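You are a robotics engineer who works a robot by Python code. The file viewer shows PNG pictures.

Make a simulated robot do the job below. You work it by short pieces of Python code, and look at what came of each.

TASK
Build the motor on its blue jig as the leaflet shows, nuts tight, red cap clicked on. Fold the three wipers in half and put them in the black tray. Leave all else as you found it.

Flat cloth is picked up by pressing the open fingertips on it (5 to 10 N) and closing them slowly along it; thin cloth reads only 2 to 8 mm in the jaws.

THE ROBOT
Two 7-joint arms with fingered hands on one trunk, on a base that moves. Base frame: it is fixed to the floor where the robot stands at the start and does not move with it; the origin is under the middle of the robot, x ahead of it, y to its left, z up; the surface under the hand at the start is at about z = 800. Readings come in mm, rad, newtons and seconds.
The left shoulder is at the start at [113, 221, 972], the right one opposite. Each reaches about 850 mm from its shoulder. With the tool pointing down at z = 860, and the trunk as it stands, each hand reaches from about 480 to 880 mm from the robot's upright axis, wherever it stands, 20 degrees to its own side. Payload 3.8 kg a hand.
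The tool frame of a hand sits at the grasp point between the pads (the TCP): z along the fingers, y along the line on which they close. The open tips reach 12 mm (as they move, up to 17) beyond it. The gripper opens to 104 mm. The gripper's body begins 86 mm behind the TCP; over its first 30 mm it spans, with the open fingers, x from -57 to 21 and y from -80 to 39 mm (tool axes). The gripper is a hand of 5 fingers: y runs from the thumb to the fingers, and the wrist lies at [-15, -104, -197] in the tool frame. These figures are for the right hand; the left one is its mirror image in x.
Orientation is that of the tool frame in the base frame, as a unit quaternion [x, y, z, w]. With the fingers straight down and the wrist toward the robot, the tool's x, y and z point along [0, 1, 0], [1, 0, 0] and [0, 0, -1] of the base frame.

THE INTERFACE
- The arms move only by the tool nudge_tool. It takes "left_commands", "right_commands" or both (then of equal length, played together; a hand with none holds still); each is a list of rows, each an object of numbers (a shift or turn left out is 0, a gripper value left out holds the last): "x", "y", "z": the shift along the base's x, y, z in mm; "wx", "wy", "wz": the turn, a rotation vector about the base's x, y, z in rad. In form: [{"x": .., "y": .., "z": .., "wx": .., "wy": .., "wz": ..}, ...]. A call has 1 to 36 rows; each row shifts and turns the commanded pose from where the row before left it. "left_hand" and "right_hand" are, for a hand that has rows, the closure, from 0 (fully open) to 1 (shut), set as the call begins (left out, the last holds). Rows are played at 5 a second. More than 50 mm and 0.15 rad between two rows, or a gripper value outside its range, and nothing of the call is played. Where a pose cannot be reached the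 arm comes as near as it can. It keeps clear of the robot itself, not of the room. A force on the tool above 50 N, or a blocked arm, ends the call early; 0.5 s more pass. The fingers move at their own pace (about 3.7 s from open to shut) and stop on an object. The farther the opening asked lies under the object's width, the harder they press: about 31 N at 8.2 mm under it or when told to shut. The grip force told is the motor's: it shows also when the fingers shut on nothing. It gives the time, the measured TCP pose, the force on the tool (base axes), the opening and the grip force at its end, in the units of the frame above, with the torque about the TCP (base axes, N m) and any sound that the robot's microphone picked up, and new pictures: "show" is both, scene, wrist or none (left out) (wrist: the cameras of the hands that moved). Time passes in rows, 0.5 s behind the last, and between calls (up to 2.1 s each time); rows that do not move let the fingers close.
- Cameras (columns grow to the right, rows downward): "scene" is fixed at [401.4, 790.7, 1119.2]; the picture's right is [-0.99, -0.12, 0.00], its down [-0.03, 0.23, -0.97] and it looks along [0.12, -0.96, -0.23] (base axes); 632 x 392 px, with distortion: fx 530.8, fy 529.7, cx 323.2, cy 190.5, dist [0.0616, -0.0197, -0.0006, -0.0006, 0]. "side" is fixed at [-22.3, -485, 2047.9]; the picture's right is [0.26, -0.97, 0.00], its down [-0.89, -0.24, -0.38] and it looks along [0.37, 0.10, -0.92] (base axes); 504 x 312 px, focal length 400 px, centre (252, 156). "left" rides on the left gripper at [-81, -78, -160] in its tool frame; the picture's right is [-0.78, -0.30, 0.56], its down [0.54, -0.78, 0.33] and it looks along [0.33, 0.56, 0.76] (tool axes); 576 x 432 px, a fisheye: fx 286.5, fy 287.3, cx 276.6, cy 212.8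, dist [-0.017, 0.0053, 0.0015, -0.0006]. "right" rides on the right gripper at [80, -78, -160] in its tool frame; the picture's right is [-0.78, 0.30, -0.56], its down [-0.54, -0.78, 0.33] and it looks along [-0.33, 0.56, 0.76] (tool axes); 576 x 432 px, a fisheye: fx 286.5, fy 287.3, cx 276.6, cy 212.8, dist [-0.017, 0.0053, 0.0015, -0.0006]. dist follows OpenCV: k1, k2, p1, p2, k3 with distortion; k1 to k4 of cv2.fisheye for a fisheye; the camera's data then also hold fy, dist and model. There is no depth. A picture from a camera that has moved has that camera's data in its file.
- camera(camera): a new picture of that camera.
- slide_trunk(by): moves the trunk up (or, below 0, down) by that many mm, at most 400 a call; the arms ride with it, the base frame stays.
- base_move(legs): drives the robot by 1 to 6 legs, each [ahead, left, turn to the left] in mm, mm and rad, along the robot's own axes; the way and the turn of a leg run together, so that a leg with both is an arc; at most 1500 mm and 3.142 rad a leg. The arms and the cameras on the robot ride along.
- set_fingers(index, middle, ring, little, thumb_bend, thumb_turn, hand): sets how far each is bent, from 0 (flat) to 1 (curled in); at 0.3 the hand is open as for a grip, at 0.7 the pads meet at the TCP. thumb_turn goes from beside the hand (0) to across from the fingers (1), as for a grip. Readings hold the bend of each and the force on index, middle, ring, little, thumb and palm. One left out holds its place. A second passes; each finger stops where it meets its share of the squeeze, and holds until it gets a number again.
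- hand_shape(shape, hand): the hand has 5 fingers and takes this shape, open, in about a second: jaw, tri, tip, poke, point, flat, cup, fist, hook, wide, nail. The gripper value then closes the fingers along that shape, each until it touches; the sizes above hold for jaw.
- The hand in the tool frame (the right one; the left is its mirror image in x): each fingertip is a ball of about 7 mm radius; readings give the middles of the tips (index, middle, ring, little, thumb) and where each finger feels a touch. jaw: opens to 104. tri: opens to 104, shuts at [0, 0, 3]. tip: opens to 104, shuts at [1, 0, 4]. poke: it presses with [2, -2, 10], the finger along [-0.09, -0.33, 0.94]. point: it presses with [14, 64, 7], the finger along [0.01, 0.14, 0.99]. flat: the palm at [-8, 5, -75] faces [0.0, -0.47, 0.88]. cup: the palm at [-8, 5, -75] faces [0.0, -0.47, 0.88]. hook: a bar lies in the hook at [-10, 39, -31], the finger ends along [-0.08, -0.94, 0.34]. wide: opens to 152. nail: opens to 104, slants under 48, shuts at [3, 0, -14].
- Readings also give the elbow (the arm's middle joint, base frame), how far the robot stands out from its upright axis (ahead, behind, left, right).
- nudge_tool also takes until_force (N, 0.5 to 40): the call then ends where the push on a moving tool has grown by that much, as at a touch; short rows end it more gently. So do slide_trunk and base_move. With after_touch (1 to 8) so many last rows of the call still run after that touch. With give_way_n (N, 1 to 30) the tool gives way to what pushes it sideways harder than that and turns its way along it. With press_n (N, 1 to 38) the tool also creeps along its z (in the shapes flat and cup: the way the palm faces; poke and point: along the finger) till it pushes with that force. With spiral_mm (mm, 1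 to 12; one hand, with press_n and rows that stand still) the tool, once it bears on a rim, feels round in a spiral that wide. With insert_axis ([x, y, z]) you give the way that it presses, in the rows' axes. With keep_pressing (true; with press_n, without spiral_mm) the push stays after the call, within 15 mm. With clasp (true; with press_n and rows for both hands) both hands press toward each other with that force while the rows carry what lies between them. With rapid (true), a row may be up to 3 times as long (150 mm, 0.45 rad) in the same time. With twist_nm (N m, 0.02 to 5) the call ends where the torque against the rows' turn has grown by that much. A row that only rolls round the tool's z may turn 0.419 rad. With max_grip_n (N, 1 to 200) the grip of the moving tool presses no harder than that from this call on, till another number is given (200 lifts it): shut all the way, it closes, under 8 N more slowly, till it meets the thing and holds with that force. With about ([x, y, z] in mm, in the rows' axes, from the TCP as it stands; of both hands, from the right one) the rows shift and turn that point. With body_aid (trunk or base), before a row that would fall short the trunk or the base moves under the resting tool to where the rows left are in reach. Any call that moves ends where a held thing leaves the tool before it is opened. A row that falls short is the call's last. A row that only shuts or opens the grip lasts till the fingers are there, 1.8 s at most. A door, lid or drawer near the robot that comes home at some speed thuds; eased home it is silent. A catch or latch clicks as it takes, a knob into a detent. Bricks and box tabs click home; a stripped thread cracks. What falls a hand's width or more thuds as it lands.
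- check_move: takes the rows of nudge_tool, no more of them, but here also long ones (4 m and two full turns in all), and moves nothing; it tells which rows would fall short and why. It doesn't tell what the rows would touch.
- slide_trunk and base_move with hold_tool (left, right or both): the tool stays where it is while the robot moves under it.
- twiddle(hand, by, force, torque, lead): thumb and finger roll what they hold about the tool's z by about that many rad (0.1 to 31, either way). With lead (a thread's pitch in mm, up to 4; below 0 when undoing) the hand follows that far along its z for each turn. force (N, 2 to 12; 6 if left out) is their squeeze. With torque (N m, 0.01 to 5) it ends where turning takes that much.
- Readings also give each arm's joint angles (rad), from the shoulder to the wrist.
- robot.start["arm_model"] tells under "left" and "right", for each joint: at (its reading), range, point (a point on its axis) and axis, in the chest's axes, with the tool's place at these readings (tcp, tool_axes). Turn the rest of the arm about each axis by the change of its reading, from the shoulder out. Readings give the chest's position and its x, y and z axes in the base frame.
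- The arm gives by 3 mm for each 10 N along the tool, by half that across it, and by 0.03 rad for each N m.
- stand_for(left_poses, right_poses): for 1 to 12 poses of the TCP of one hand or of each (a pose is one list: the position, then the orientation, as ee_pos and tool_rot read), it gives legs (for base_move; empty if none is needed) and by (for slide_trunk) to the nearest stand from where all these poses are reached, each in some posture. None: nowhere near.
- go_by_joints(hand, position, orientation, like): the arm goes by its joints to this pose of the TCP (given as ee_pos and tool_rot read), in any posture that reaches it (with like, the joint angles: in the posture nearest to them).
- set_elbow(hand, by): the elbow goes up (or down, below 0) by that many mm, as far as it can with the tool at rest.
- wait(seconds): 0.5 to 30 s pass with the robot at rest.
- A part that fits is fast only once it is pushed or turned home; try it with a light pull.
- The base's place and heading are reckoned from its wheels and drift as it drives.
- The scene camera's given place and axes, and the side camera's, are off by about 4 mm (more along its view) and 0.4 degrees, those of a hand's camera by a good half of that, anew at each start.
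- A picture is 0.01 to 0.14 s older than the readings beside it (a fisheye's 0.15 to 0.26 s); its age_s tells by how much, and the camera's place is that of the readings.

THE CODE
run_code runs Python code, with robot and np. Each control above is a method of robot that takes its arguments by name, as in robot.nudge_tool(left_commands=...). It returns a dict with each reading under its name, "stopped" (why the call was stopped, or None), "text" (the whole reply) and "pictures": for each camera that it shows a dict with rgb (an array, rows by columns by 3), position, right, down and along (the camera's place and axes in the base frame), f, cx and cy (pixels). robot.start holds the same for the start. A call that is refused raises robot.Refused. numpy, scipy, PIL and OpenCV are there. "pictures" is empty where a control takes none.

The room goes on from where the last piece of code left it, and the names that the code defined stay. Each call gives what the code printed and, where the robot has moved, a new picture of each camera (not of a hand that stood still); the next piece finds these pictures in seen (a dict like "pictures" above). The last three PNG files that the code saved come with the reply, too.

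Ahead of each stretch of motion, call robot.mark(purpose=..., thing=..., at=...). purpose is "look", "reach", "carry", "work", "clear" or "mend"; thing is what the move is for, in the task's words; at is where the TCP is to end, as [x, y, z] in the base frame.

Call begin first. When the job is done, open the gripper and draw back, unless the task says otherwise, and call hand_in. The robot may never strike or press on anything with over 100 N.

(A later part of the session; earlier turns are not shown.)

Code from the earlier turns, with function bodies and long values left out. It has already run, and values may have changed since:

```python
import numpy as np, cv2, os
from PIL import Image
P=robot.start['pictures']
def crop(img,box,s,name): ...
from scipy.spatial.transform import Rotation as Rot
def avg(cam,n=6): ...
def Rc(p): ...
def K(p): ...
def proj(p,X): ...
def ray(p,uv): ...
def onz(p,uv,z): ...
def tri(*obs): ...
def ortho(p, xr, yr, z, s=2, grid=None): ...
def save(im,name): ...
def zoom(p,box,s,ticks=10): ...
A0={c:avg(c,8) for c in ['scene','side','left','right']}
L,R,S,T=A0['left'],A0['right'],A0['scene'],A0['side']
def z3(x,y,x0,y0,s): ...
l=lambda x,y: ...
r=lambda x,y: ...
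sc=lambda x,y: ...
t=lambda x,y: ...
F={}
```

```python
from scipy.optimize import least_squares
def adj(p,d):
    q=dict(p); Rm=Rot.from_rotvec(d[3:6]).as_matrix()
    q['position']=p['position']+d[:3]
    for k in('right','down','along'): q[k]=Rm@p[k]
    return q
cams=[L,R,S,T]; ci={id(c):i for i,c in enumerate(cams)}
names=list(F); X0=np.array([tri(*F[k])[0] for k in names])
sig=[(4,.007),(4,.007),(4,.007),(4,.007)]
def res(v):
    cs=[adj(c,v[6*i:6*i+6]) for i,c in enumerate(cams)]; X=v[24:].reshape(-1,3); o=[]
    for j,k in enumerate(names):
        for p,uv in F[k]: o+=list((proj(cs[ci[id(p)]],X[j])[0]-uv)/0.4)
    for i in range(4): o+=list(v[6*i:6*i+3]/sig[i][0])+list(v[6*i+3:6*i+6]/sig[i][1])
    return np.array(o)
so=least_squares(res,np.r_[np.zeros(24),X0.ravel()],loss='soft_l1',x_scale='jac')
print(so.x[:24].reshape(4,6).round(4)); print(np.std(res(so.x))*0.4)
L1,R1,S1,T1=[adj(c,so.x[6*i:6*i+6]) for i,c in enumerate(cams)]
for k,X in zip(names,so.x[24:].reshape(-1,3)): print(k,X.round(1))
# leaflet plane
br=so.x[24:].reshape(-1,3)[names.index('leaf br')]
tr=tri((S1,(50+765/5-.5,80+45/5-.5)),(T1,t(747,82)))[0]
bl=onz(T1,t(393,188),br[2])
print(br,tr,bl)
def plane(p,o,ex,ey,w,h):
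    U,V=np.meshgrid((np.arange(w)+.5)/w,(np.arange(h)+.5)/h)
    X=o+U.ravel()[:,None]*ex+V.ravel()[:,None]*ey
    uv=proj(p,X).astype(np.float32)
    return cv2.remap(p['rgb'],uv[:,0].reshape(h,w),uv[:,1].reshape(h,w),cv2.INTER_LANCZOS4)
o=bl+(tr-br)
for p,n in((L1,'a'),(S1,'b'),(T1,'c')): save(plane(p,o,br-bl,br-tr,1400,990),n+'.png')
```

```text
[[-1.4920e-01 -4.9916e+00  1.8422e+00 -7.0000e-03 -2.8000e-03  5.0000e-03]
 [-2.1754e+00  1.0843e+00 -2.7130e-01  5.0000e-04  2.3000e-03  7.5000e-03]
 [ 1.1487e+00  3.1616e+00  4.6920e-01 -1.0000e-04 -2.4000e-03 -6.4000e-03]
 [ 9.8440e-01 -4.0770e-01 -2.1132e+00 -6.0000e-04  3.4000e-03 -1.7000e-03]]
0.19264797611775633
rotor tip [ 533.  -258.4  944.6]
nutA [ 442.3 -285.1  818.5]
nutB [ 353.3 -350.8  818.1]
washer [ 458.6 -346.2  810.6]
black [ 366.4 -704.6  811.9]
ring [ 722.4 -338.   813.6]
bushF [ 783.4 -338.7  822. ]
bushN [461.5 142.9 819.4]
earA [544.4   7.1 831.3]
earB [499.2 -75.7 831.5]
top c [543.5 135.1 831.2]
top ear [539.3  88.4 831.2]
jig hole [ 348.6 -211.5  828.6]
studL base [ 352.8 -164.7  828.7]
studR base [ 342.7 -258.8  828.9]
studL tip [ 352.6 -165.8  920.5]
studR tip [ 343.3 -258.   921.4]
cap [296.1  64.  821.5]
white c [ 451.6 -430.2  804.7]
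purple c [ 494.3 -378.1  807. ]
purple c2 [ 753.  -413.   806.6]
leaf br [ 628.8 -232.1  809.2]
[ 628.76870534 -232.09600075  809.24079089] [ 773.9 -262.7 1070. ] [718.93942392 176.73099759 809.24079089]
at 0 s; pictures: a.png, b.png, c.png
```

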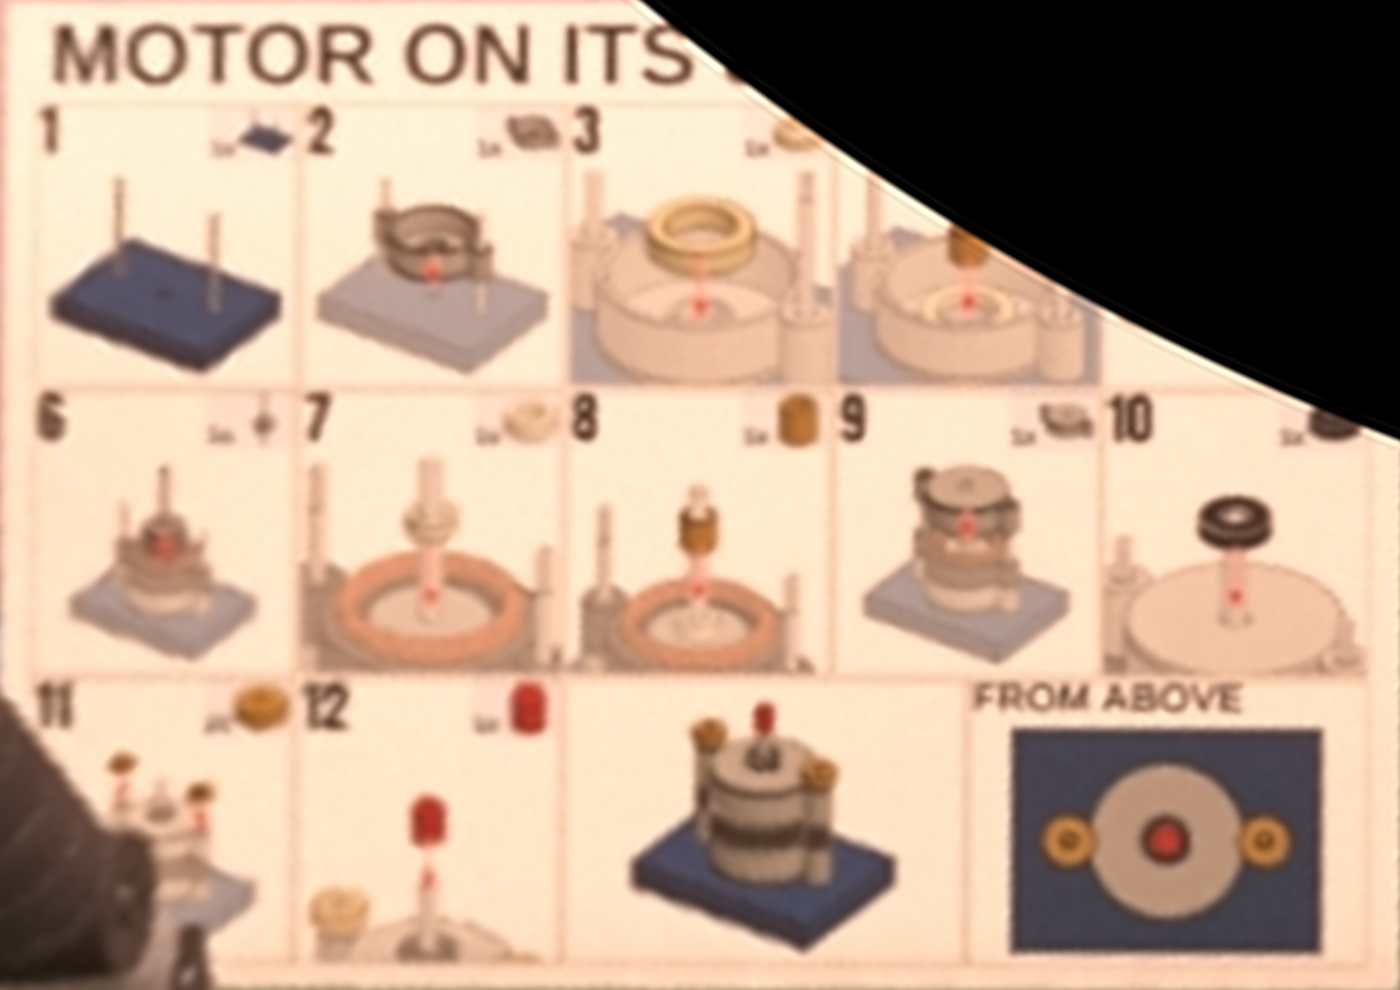

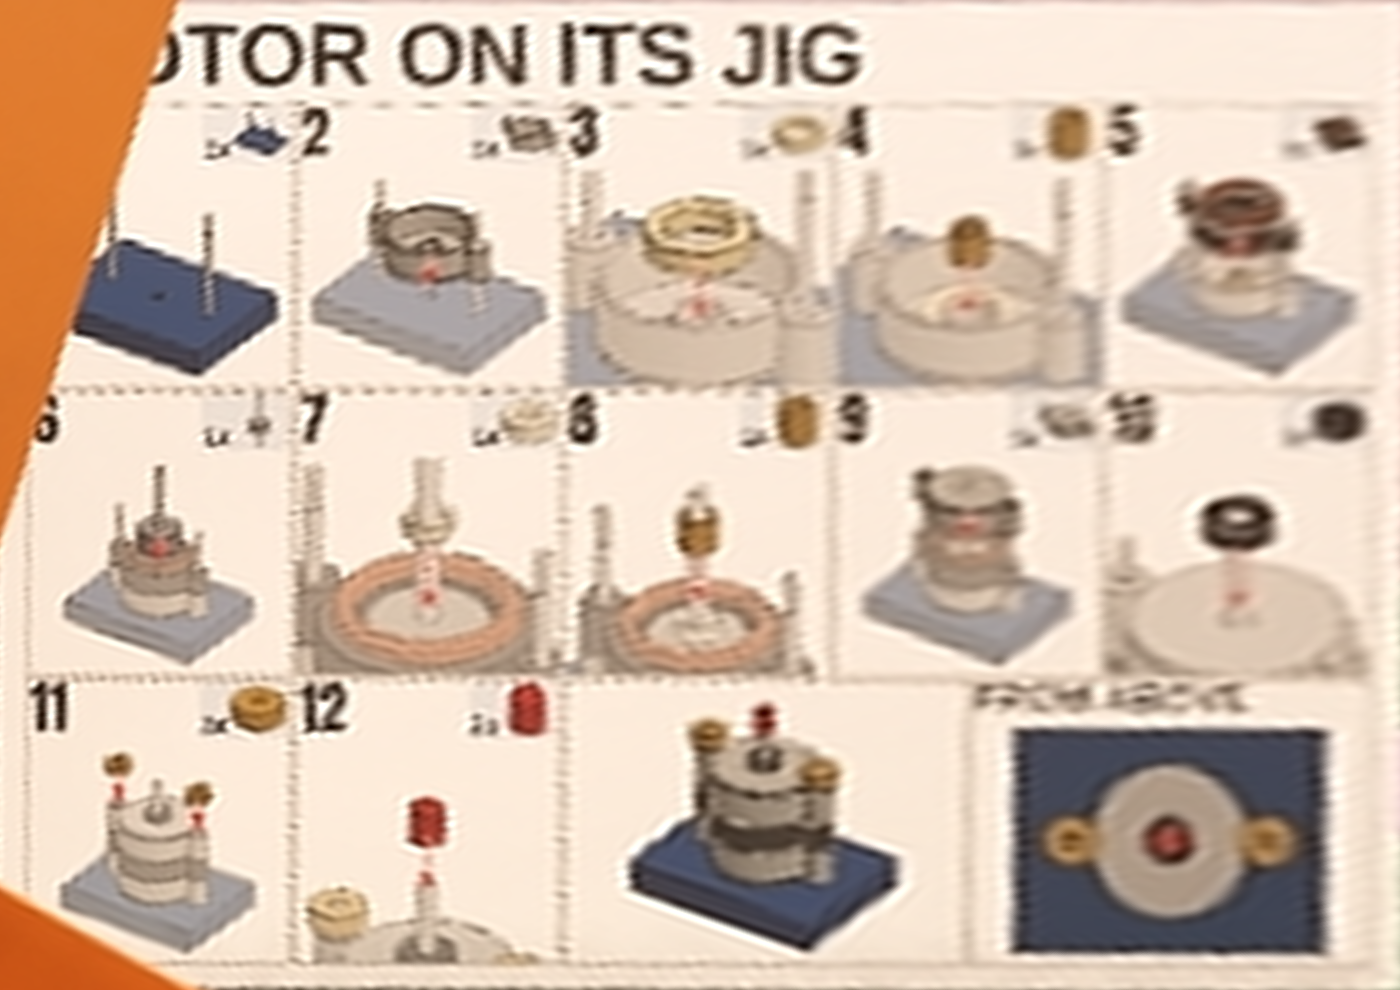

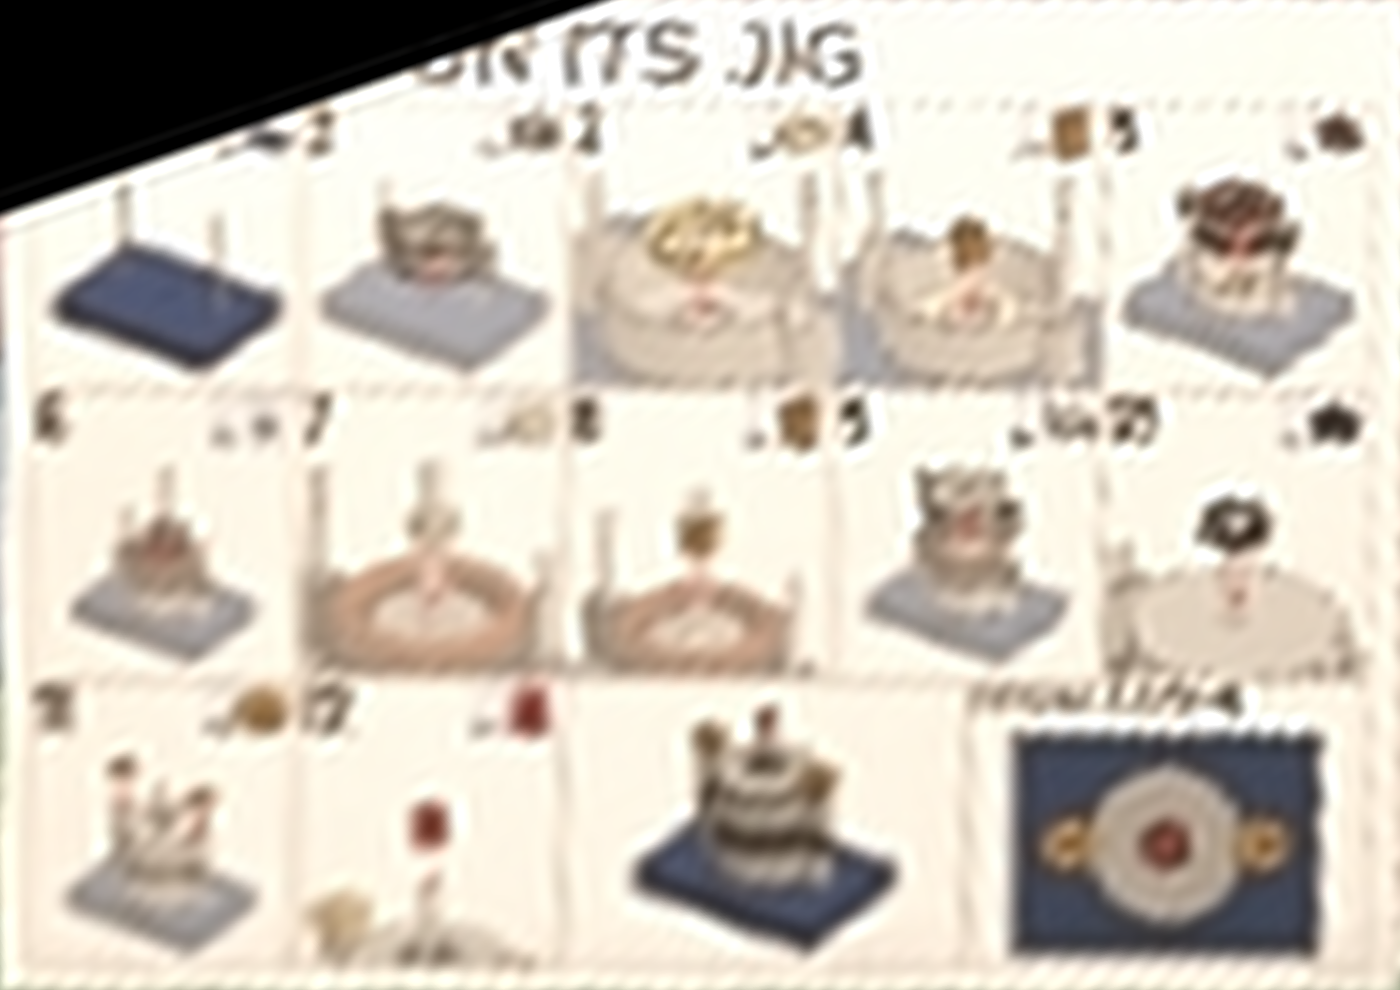

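```python
def oc(p,c,z,h=60,s=4,g=10): return ortho(p,(c[0]-h,c[0]+h),(c[1]-h,c[1]+h),z,s,g)
def tile(ims,n):
    h=max(i.shape[0] for i in ims); w=max(i.shape[1] for i in ims)
    out=np.zeros((h*((len(ims)+n-1)//n),w*n,3),np.uint8)
    for k,i in enumerate(ims): out[h*(k//n):h*(k//n)+i.shape[0],w*(k%n):w*(k%n)+i.shape[1]]=i
    return out
save(tile([oc(L1,(522,-34),831.3),oc(L1,(543,135),831.3),oc(L1,(300,140),828),oc(R1,(533,-258),872),oc(L1,(533,-258),872),oc(R1,(348,-230),828.7)],3),'a.png')
f=lambda p,c,z:oc(p,c,z,30,6,10)
save(tile([f(R1,(722,-338),813),f(L1,(722,-338),813),f(R1,(783,-339),821),f(R1,(442,-285),818),f(R1,(353,-351),818),f(R1,(458,-346),810),f(R1,(366,-705),812),f(L1,(296,64),825)],4),'b.png')
# side elevations from the scene camera: vertical planes y=const
def elev(p,xr,zr,y,s=6,g=10):
    xs=xr[1]-(np.arange(int((xr[1]-xr[0])*s))+.5)/s; zs=zr[1]-(np.arange(int((zr[1]-zr[0])*s))+.5)/s
    X,Z=np.meshgrid(xs,zs); uv=proj(p,np.stack([X.ravel(),np.full(X.size,y),Z.ravel()],1)).astype(np.float32)
    im=cv2.remap(p['rgb'],uv[:,0].reshape(X.shape),uv[:,1].reshape(X.shape),cv2.INTER_CUBIC); ov=im.copy()
    for z in np.arange(np.ceil(zr[0]/g)*g,zr[1],g): rr=int((zr[1]-z)*s); cv2.line(ov,(0,rr),(im.shape[1],rr),(0,255,255),1)
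    for x in np.arange(np.ceil(xr[0]/g)*g,xr[1],g): cc=int((xr[1]-x)*s); cv2.line(ov,(cc,0),(cc,im.shape[0]),(0,255,255),1)
    im=cv2.addWeighted(im,.75,ov,.25,0)
    for z in np.arange(np.ceil(zr[0]/g)*g,zr[1],g): cv2.putText(im,str(int(z)),(2,int((zr[1]-z)*s)-2),0,.4,(255,255,0),1)
    for x in np.arange(np.ceil(xr[0]/g)*g,xr[1],g): cv2.putText(im,str(int(x)),(int((xr[1]-x)*s)+2,12),0,.4,(255,255,0),1)
    return im
save(tile([elev(S1,(493,573),(790,950),-258,5),elev(S1,(312,392),(790,950),-165,5),elev(S1,(260,340),(790,950),64,5),elev(S1,(420,500),(790,950),-285,5)],4),'c.png')
```

```text
at 0 s; pictures: a.png, b.png, c.png
```

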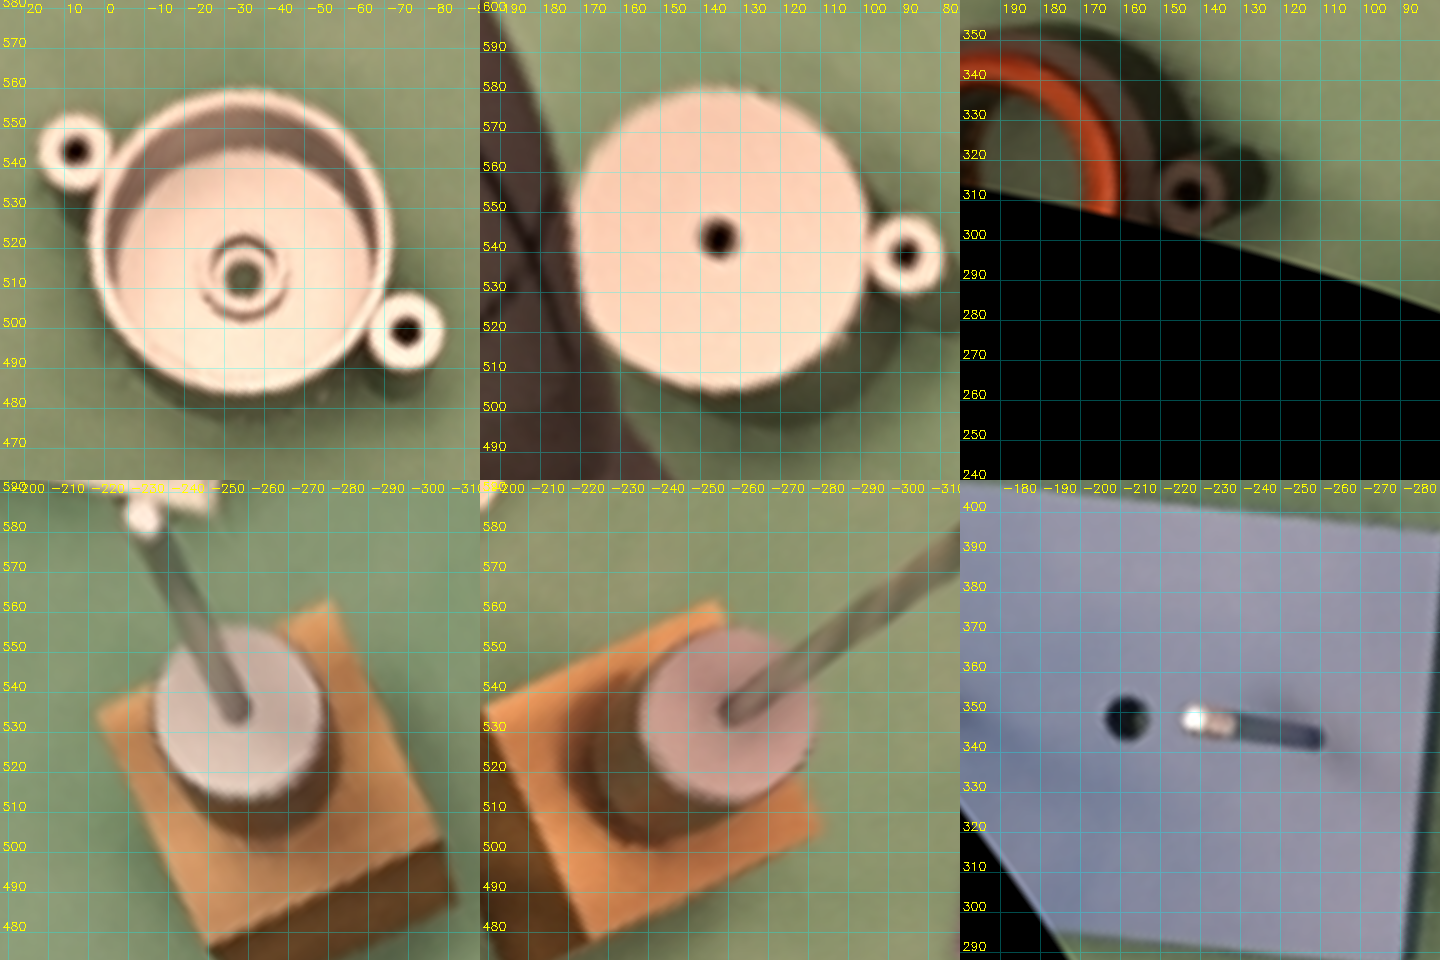

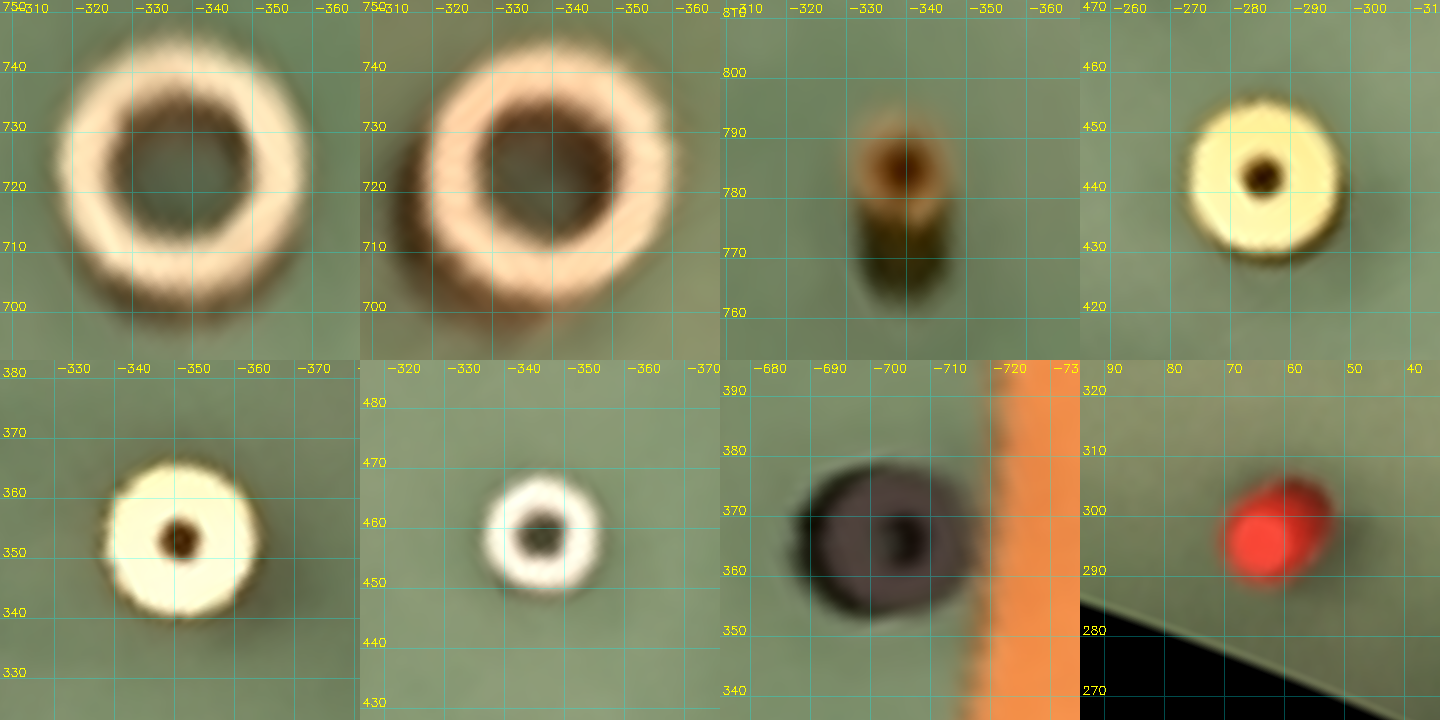

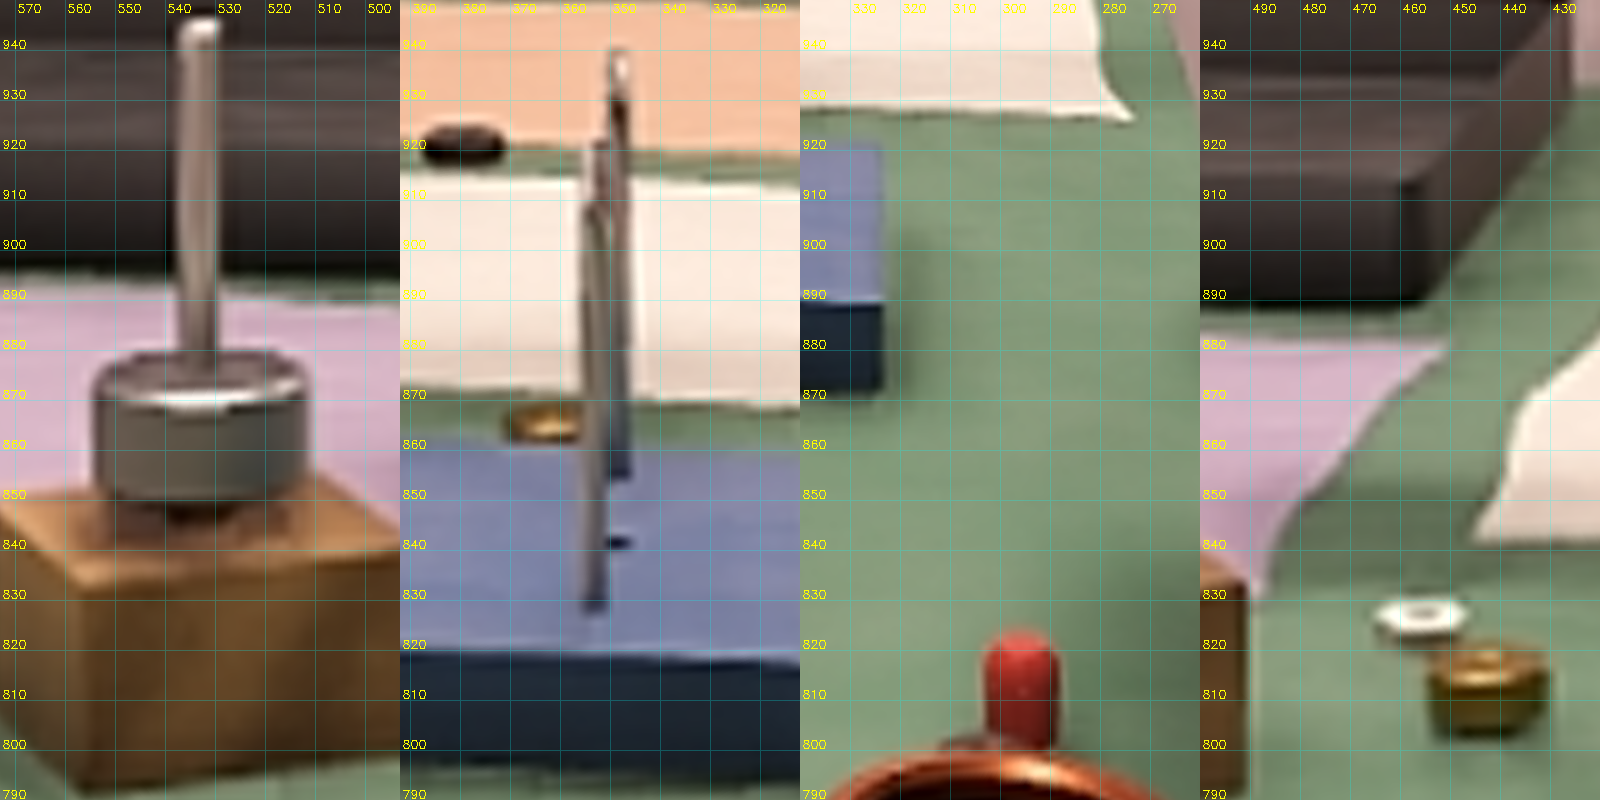

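```python
def Rdown(yaw_deg,tilt=0):
    R0=np.array([[0,1,0],[1,0,0],[0,0,-1.]]).T
    return Rot.from_euler('z',yaw_deg,degrees=True)*Rot.from_euler('y',-tilt,degrees=True)*Rot.from_matrix(R0)
def pose(p,yaw,tilt=0): return [float(a) for a in p]+[float(a) for a in Rdown(yaw,tilt).as_quat()]
st=robot.start
def chk(h,p,yaw,tilt=0,st=None):
    st=st or cur
    d=np.array(p)-st[h+'_ee_pos']; w=(Rdown(yaw,tilt)*Rot.from_quat(st[h+'_tool_rot']).inv()).as_rotvec()
    r=robot.check_move(**{h+'_commands':[dict(x=d[0],y=d[1],z=d[2],wx=w[0],wy=w[1],wz=w[2])]})
    return r['text']
cur=st
for h,p,y in[('left',(348,-211,850),-6),('left',(348,-211,960),-6),('left',(315,190,820),0),('left',(522,-34,825),-29),('left',(296,64,820),-60),('right',(348,-211,850),-6),('right',(348,-211,850),45),('right',(348,-211,850),80),('right',(783,-339,815),0),('right',(366,-705,810),0)]:
    print(h,p,y,chk(h,p,y))
LP=[pose((348,-211,850),-6),pose((348,-211,970),-6),pose((315,190,820),0),pose((522,-34,825),-29),pose((543,135,825),-6)]
RP=[pose((348,-211,850),30),pose((348,-211,970),30),pose((783,-339,815),0),pose((366,-705,810),0)]
print(robot.stand_for(left_poses=LP)['text'])
print(robot.stand_for(right_poses=RP)['text'])
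print(robot.stand_for(left_poses=LP,right_poses=RP)['text'])
```

```text
left (348, -211, 850) -6 left hand would fall short: row 1 (row 1: the arm would meet the robot's body; short by 177.0 mm and 0.052 rad; another posture of the arm reaches the last pose; with body_aid the robot looks for a place from which the rows are in reach)
left fingertips at the last pose, as now bent (base frame): [[405.0, -223.0, 848.0], [408.0, -206.0, 847.0], [410.0, -189.0, 851.0], [409.0, -174.0, 870.0], [289.0, -205.0, 848.0]]
left (348, -211, 960) -6 every row is in reach
left fingertips at the last pose, as now bent (base frame): [[405.0, -223.0, 958.0], [408.0, -206.0, 957.0], [410.0, -189.0, 961.0], [409.0, -174.0, 980.0], [289.0, -205.0, 958.0]]
left (315, 190, 820) 0 left hand would fall short: row 1 (row 1: joint 4 at its end (1 is at the shoulder); short by 153.0 mm and 0.0 rad; the last pose is in reach with the trunk moved by 200.0 mm; with body_aid the robot looks for a place from which the rows are in reach)
left fingertips at the last pose, as now bent (base frame): [[373.0, 184.0, 818.0], [374.0, 201.0, 817.0], [375.0, 218.0, 821.0], [372.0, 233.0, 840.0], [256.0, 190.0, 818.0]]
left (522, -34, 825) -29 every row is in reach
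left fingertips at the last pose, as now bent (base frame): [[570.0, -67.0, 823.0], [579.0, -53.0, 822.0], [588.0, -39.0, 826.0], [592.0, -24.0, 845.0], [470.0, -5.0, 823.0]]
left (296, 64, 820) -60 left hand would fall short: row 1 (row 1: joint 4 at its end (1 is at the shoulder); short by 124.0 mm and 0.524 rad; the last pose is in reach with the trunk moved by 150.0 mm; with body_aid the robot looks for a place from which the rows are in reach)
left fingertips at the last pose, as now bent (base frame): [[319.0, 11.0, 818.0], [335.0, 18.0, 817.0], [350.0, 26.0, 821.0], [361.0, 36.0, 840.0], [266.0, 115.0, 818.0]]
right (348, -211, 850) -6 right hand would fall short: row 1 (row 1: joint 4 at its end (1 is at the shoulder); short by 140.0 mm and 0.052 rad; the last pose is in reach with the trunk moved by 200.0 mm; with body_aid the robot looks for a place from which the rows are in reach)
right fingertips at the last pose, as now bent (base frame): [[406.0, -211.0, 847.0], [405.0, -228.0, 846.0], [403.0, -245.0, 850.0], [400.0, -259.0, 869.0], [289.0, -205.0, 848.0]]
right (348, -211, 850) 45 right hand would fall short: row 1 (row 1: joint 4 at its end (1 is at the shoulder); short by 89.0 mm and 0.192 rad; the last pose is in reach with the trunk moved by 150.0 mm; with body_aid the robot looks for a place from which the rows are in reach)
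right fingertips at the last pose, as now bent (base frame): [[384.0, -166.0, 847.0], [397.0, -177.0, 846.0], [409.0, -189.0, 850.0], [418.0, -201.0, 869.0], [306.0, -253.0, 848.0]]
right (348, -211, 850) 80 every row is in reach
right fingertips at the last pose, as now bent (base frame): [[352.0, -153.0, 847.0], [369.0, -155.0, 846.0], [385.0, -158.0, 850.0], [400.0, -162.0, 869.0], [337.0, -269.0, 848.0]]
right (783, -339, 815) 0 every row is in reach
right fingertips at the last pose, as now bent (base frame): [[841.0, -333.0, 812.0], [842.0, -350.0, 811.0], [842.0, -367.0, 815.0], [840.0, -382.0, 834.0], [724.0, -339.0, 813.0]]
right (366, -705, 810) 0 every row is in reach
right fingertips at the last pose, as now bent (base frame): [[424.0, -699.0, 807.0], [425.0, -716.0, 806.0], [425.0, -733.0, 810.0], [423.0, -748.0, 829.0], [307.0, -705.0, 808.0]]
legs: []
by: 200.0
legs: [[0.0, -300.0, 0.0], [0.0, 0.0, 0.262]]
by: 100.0
legs: [[0.0, -300.0, 0.0], [0.0, 0.0, 0.262]]
by: 100.0
at 0 s; pictures: scene, side
```

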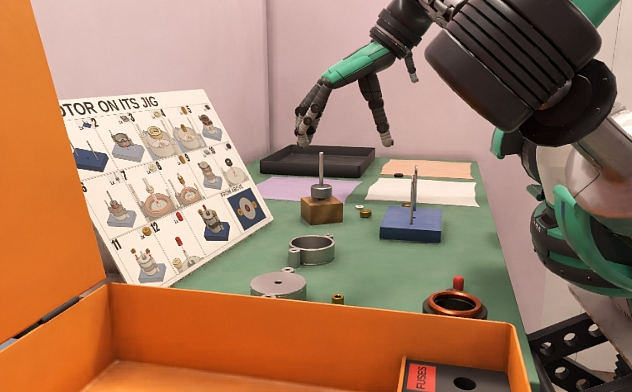

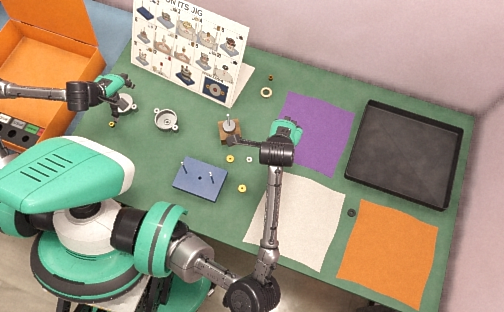

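```python
AM=robot.start['arm_model']
def fk(h,q,full=False):
    m=AM[h]; Rm=np.eye(3); tm=np.zeros(3); pts=[];axs=[]
    for i in range(7):
        a=np.array(m['axis'][i]); a=a/np.linalg.norm(a); p=np.array(m['point'][i])
        pts.append(Rm@p+tm); axs.append(Rm@a)
        Ri=Rot.from_rotvec(a*(q[i]-m['at'][i])).as_matrix()
        tm=Rm@(p-Ri@p)+tm; Rm=Rm@Ri
    P=Rm@np.array(m['tcp'])+tm; O=Rm@np.array(m['tool_axes']).T
    return (P,O,np.array(pts),np.array(axs)) if full else (P,O)
def chest(st): return np.array(st['chest position']),np.array(st['chest axes']).T
for h in('left','right'):
    cp,cR=chest(st); P_,O_,pts,_=fk(h,st[h+'_joint angles'],True); print(cp+cR@P_,(cp+pts@cR.T).round())
def vchk(h,p,yaw,base,tilt=0):
    bx,by,bh=base; Rz=Rot.from_euler('z',-bh,degrees=True)
    q=Rz.apply(np.array(p)-[bx,by,0]); tx=chk(h,q,yaw-bh,tilt).split('\n')[0]
    if 'every row' in tx: return 'ok'
    import re
    s=re.search(r'short by ([\d.]+)',tx).group(1)
    return ('B' if 'body' in tx.split(';')[0] else 'j')+s.split('.')[0]+('*' if 'another posture' in tx else '')
tests=[('left',(348,-211,850),-6),('left',(315,190,820),-4),('left',(296,64,820),-50),('left',(543,135,825),-5),('right',(348,-211,850),-6),('right',(348,-211,850),40),('right',(722,-338,800),0),('right',(783,-339,815),0),('right',(366,-705,800),0),('right',(353,-351,815),30)]
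for base in[(-60,0,0),(-100,0,0),(-150,0,0),(-60,-100,0),(-100,-100,0),(-150,-100,0),(-60,-200,0),(-100,-200,0),(-150,-200,0),(-100,-200,15),(-100,-100,15)]:
    print(base,[vchk(h,p,y,base) for h,p,y in tests])
```

```text
[ 456.43735899   40.29173337 1010.56162447] [[ 113.  152.  972.]
 [ 113.  221.  972.]
 [ 169.  273. 1014.]
 [ 311.  372. 1127.]
 [ 340.  274. 1166.]
 [ 353.   55. 1208.]
 [ 386.   55. 1164.]]
[ 404.48288307 -440.5076993  1084.87934981] [[ 113. -152.  972.]
 [ 113. -221.  972.]
 [  81. -297. 1002.]
 [  30. -475. 1093.]
 [ 112. -486. 1163.]
 [ 299. -455. 1282.]
 [ 332. -455. 1238.]]
(-60, 0, 0) ['ok', 'j117', 'j79', 'ok', 'j103', 'j12', 'ok', 'j45', 'ok', 'ok']
(-100, 0, 0) ['ok', 'j87', 'j30', 'ok', 'j46', 'ok', 'j19*', 'j97', 'ok', 'ok']
(-150, 0, 0) ['ok', 'ok', 'ok', 'ok', 'ok', 'ok', 'j80', 'j158', 'ok', 'ok']
(-60, -100, 0) ['ok', 'j167', 'j116', 'ok', 'j151', 'j90', 'ok', 'j63', 'ok', 'j36']
(-100, -100, 0) ['ok', 'j132', 'j76', 'ok', 'ok', 'ok', 'j37*', 'j108', 'ok', 'ok']
(-150, -100, 0) ['ok', 'ok', 'ok', 'ok', 'ok', 'ok', 'j95', 'j166', 'ok', 'ok']
(-60, -200, 0) ['ok', 'j215*', 'j156', 'ok', 'j19*', 'ok', 'j44*', 'j106', 'ok', 'j123']
(-100, -200, 0) ['ok', 'ok', 'ok', 'ok', 'j14*', 'ok', 'j84*', 'j148', 'ok', 'ok']
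(-150, -200, 0) ['ok', 'ok', 'ok', 'ok', 'j16*', 'ok', 'j137', 'j199', 'ok', 'ok']
(-100, -200, 15) ['ok', 'ok', 'ok', 'ok', 'j111*', 'j71', 'ok', 'j13*', 'ok', 'j82']
(-100, -100, 15) ['ok', 'ok', 'ok', 'ok', 'j108', 'j59', 'ok', 'ok', 'ok', 'j11']
at 0 s; pictures: scene, side
```

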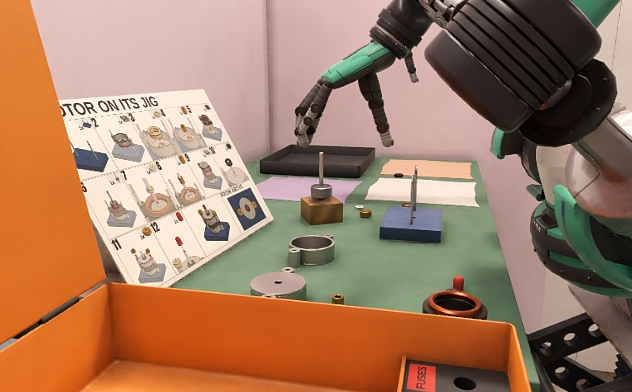

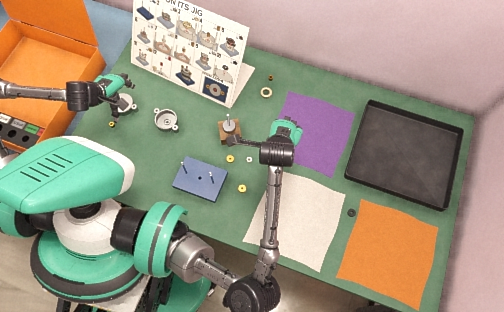

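```python
def show(r,hs=('left','right')):
    global cur
    cur=r
    print('t',r['clock'],'stopped:',r['stopped'])
    for h in hs:
        Rm=Rot.from_quat(r[h+'_tool_rot']).as_matrix()
        print(h,np.round(r[h+'_ee_pos'],1),'yaw %.1f'%np.degrees(np.arctan2(Rm[1,1],Rm[0,1])),'z',Rm[:,2].round(3),'F',r[h+'_force'],'M',r[h+'_moment'],'w',r[h+'_width'],'g',r[h+'_finger_force'],r[h+'_finger forces'])
    std=set(k for k in robot.start)
    for ln in r['text'].split('\n'):
        if ln.split(':')[0] not in std: print('  |',ln)
    return r
robot.mark(purpose='reach',thing='lower bell of the motor',at=[522,-34,825])
show(robot.hand_shape(shape='tri',hand='left'))
robot.mark(purpose='reach',thing='felt ring of the motor',at=[722,-338,805])
show(robot.hand_shape(shape='nail',hand='right'))
print(cur['text'])
```

```text
t 0.9 stopped: None
left [ 456.9   40.  1010.8] yaw -0.3 z [-0.004  0.001 -1.   ] F [-0.1, -0.1, 0.0] M [0.01, -0.02, 0.0] w 102.1 g 0.1 [0.0, 0.0, 0.1, 0.0, 0.1, 0.0]
right [ 405.  -441.2 1084.2] yaw -0.4 z [ 0.004  0.001 -1.   ] F [0.1, 0.1, 0.1] M [-0.01, 0.01, 0.0] w 103.7 g 0.0 [0.0, 0.0, 0.0, 0.1, 0.1, 0.0]
t 1.8 stopped: None
left [ 456.9   40.  1010.8] yaw -0.3 z [-0.004  0.001 -1.   ] F [0.0, 0.3, -0.2] M [-0.05, -0.01, -0.02] w 102.1 g 0.1 [0.0, 0.1, 0.0, 0.0, 0.0, 0.0]
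right [ 405.  -441.1 1084.3] yaw -0.4 z [ 0.004  0.001 -1.   ] F [-0.1, -0.2, 0.1] M [0.02, -0.01, 0.01] w 103.4 g 0.0 [0.0, 0.0, 0.1, 0.1, 0.0, 0.0]
clock: 1.8
left_ee_pos: [456.9, 40.0, 1010.8]
left_tool_rot: [0.709, 0.705, -0.001, -0.002]
left_force: [0.0, 0.3, -0.2]
left_moment: [-0.05, -0.01, -0.02]
left_width: 102.1
left_finger_force: 0.1
left_shape: tri
left_bend: [0.31, 0.3, 0.95, 0.96, 0.3, 0.97]
left_finger forces: [0.0, 0.1, 0.0, 0.0, 0.0, 0.0]
left_fingertips: [[-8.0, 58.0, 2.7], [9.8, 59.5, 4.2], [24.7, -7.0, -55.4], [36.5, -8.0, -62.1], [-0.2, -60.1, 2.3]]
left_joint angles: [2.595, 0.639, -1.442, 2.042, 1.639, -1.686, 1.401]
left_elbow: [310.9, 372.0, 1127.9]
right_ee_pos: [405.0, -441.1, 1084.3]
right_tool_rot: [0.71, 0.705, 0.002, 0.001]
right_force: [-0.1, -0.2, 0.1]
right_moment: [0.02, -0.01, 0.01]
right_width: 103.4
right_finger_force: 0.0
right_shape: nail
right_bend: [0.31, 0.9, 0.92, 0.92, 0.3, 0.97]
right_finger forces: [0.0, 0.0, 0.1, 0.1, 0.0, 0.0]
right_fingertips: [[-0.9, 58.4, 2.9], [-8.2, -4.1, -41.4], [-24.7, -8.0, -50.6], [-36.0, -8.5, -55.9], [-0.2, -59.5, 2.2]]
right_joint angles: [1.178, 2.1, -0.136, 1.81, 2.086, -1.487, 0.145]
right_elbow: [30.0, -475.0, 1092.9]
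trunk travel left (down, up): [-77.0, 380.0]
robot x, y, heading: [-1.8, -2.6, -0.002]
stands out: [540.0, 320.0, 430.0, 540.0]
chest position: [76.1, -0.1, 986.1]
chest axes: [[0.9308, 0.0001, -0.3655], [0.0, 1.0, 0.0001], [0.3655, -0.0001, 0.9308]]
at 2 s; pictures: scene, side
```

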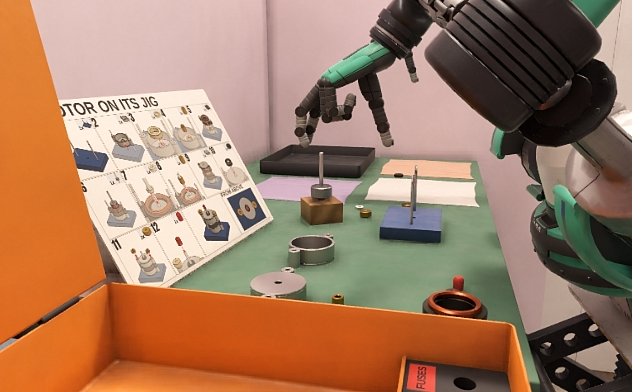

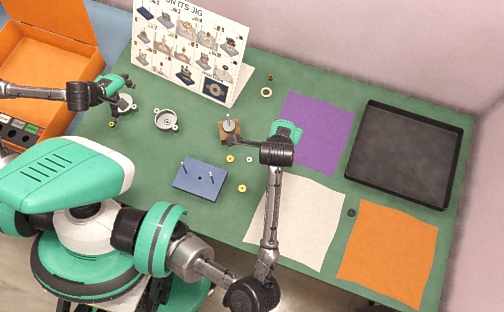

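```python
from scipy.spatial.transform import Slerp
def curpose(h): return np.array(cur[h+'_ee_pos'],float),Rot.from_quat(cur[h+'_tool_rot'])
def dense(h,wps,blend=25):
    # wps: list of (pos, Rotation or yaw or None); corner-rounded dense path
    p0,r0=curpose(h); Ps=[p0]; Rs=[r0]
    for w in wps:
        p,r=w
        Ps.append(np.array(p,float)); Rs.append(Rs[-1] if r is None else (r if isinstance(r,Rot) else Rdown(r)))
    seg=[max(np.linalg.norm(Ps[i+1]-Ps[i]),300*(Rs[i+1]*Rs[i].inv()).magnitude(),1e-3) for i in range(len(wps))]
    s=np.r_[0,np.cumsum(seg)]; sl=Slerp(s,Rot.from_quat([r.as_quat() for r in Rs])); Ps=np.array(Ps)
    def f(u):
        u=min(max(u,0),s[-1]); b=min(blend,u,s[-1]-u); us=np.clip(u+np.linspace(-b,b,9),0,s[-1])
        return np.array([np.interp(us,s,Ps[:,k]).mean() for k in range(3)]),sl(u)
    return f,s[-1]
def mkrows(f,Ltot,n):
    tt=np.linspace(0,1,n+1); a=0.3 if n>3 else 0.01
    v=np.minimum(1,np.minimum((tt[:-1]+.5/n)/a,(1-tt[:-1]-.5/n)/a)); u=np.r_[0,np.cumsum(v)]; u=u/u[-1]*Ltot
    ps=[f(x) for x in u]; rows=[]
    for (pa,ra),(pb,rb) in zip(ps[:-1],ps[1:]):
        d=pb-pa; w=(rb*ra.inv()).as_rotvec()
        rows.append(dict(x=float(d[0]),y=float(d[1]),z=float(d[2]),wx=float(w[0]),wy=float(w[1]),wz=float(w[2])))
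    return rows
def plan(left=None,right=None,v=38,n=None,blend=25):
    fs={h:dense(h,w,blend) for h,w in(('left',left),('right',right)) if w}
    if n is None: n=max(2,int(np.ceil(max(Lt for f,Lt in fs.values())/v/0.7)))
    n=min(n,36)
    return {h+'_commands':mkrows(f,Lt,n) for h,(f,Lt) in fs.items()}
def go(left=None,right=None,v=38,n=None,blend=25,hold=0,dry=False,**kw):
    c=plan(left,right,v,n,blend)
    tx=robot.check_move(**c)['text']
    if dry or 'fall short' in tx:
        print('CHECK',tx)
        if not dry: raise RuntimeError('out of reach')
        return
    for k in c: c[k]=c[k]+[{'x':0}]*hold
    return show(robot.nudge_tool(**c,**kw),[k.split('_')[0] for k in c])
def clo(w): return float(np.clip(1-w/104.,0,1))
show(robot.hand_shape(shape='jaw',hand='left'),['left'])
robot.mark(purpose='reach',thing='lower bell and felt ring of the motor',at=[522,-30,885])
go(left=[((522,-30,885),-28.6)],right=[((690,-350,960),15),((720,-338,860),20)],left_hand=clo(98),right_hand=clo(51))
print(cur['right_fingertips'],cur['left_fingertips'])
B1={c:avg(c,6) for c in ['scene','left','right']}
```

```text
t 2.7 stopped: None
left [ 457.    40.  1010.7] yaw -0.4 z [-0.004  0.001 -1.   ] F [0.1, 0.0, 0.2] M [0.01, 0.02, 0.0] w 103.9 g 0.0 [0.1, 0.1, 0.0, 0.1, 0.1, 0.0]
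t 6.5 stopped: None
left [522.2 -29.9 884.8] yaw -28.7 z [ 0.001  0.003 -1.   ] F [0.2, -0.1, 0.4] M [0.02, 0.04, 0.01] w 97.4 g 0.0 [0.1, 0.1, 0.1, 0.0, 0.1, 0.0]
right [ 719.6 -337.9  859.6] yaw 20.0 z [-0.002  0.001 -1.   ] F [-0.2, 0.2, 0.1] M [-0.03, -0.02, -0.02] w 50.8 g 0.1 [0.0, 0.0, 0.0, 0.0, 0.0, 0.0]
  | left joints allow a turn about the tool's z of: [2.793, -2.618]
  | right joints allow a turn about the tool's z of: [1.571, -0.698]
[[0.5, 31.7, -12.2], [-8.3, -4.0, -46.9], [-25.0, -7.7, -56.4], [-36.2, -8.1, -61.4], [0.7, -33.7, -12.3]] [[-5.4, 55.4, 3.8], [11.2, 55.6, 3.6], [26.5, 56.0, 0.4], [41.9, 53.1, -17.1], [0.6, -56.7, 3.0]]
at 7 s; pictures: scene, right, left, side
```

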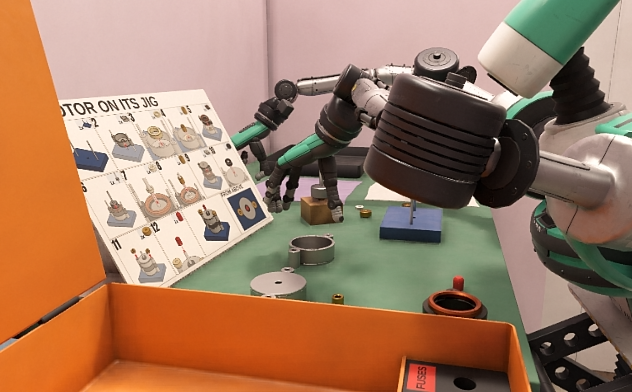

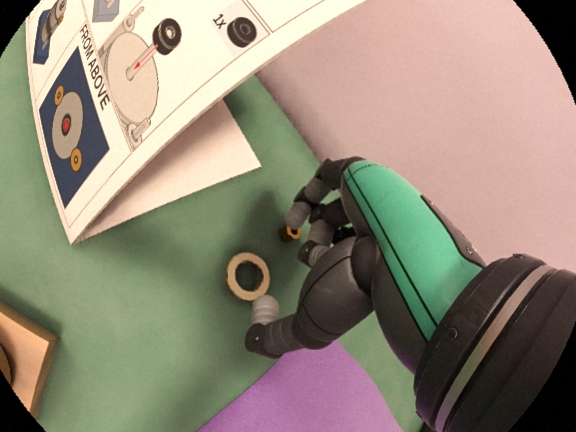

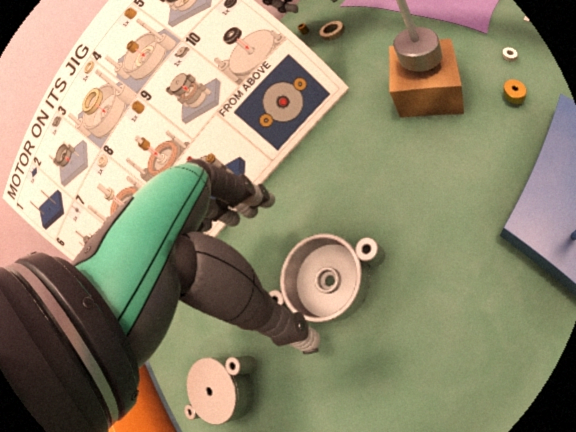

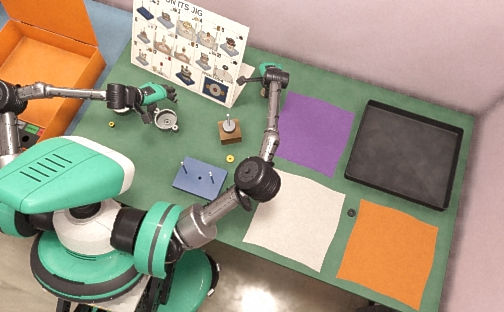

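```python
print(cur['left_elbow'],cur['right_elbow'],cur['left_joint angles'],cur['right_joint angles'],cur['chest position'])
def tool(h,st=None):
    st=st or cur; return np.array(st[h+'_ee_pos'],float),Rot.from_quat(st[h+'_tool_rot']).as_matrix()
def tipsw(h,st=None):
    st=st or cur; p,Rm=tool(h,st); return p+np.array(st[h+'_fingertips'])@Rm.T
def drawtips(im,p,h,box,s,st=None,idx=(0,1,4)):
    for i in idx:
        X=tipsw(h,st)[i]; d=X-p['position']; d/=np.linalg.norm(d); a=np.cross(d,[0,0,1]); a/=np.linalg.norm(a); b=np.cross(d,a)
        th=np.linspace(0,2*np.pi,30); uv=proj(p,X+7*(np.outer(np.cos(th),a)+np.outer(np.sin(th),b)))
        for u,v in uv: cv2.circle(im,(int((u-box[0]+.5)*s),int((v-box[1]+.5)*s)),1,(255,0,0),-1)
    return im
bx=(230,170,400,370); a=drawtips(zoom(B1['left'],bx,4.5),B1['left'],'left',bx,4.5)
bx=(200,160,370,360); b=drawtips(zoom(B1['right'],bx,4.5),B1['right'],'right',bx,4.5)
save(tile([a,b],2),'a.png')
save(tile([oc(B1['left'],(522,-30),829.5,60,6),oc(B1['right'],(722,-338),811,40,9)],2),'b.png')
save(zoom(B1['scene'],(220,80,400,280),5),'c.png')
```

```text
[362.0, 352.1, 1057.1] [300.1, -414.0, 1091.0] [2.272, 0.564, -1.571, 1.979, 1.363, -1.244, 1.0] [-0.527, 2.36, 0.675, 1.192, 2.309, -0.791, -0.271] [76.1, 0.0, 986.5]
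at 7 s; pictures: a.png, b.png, c.png
```

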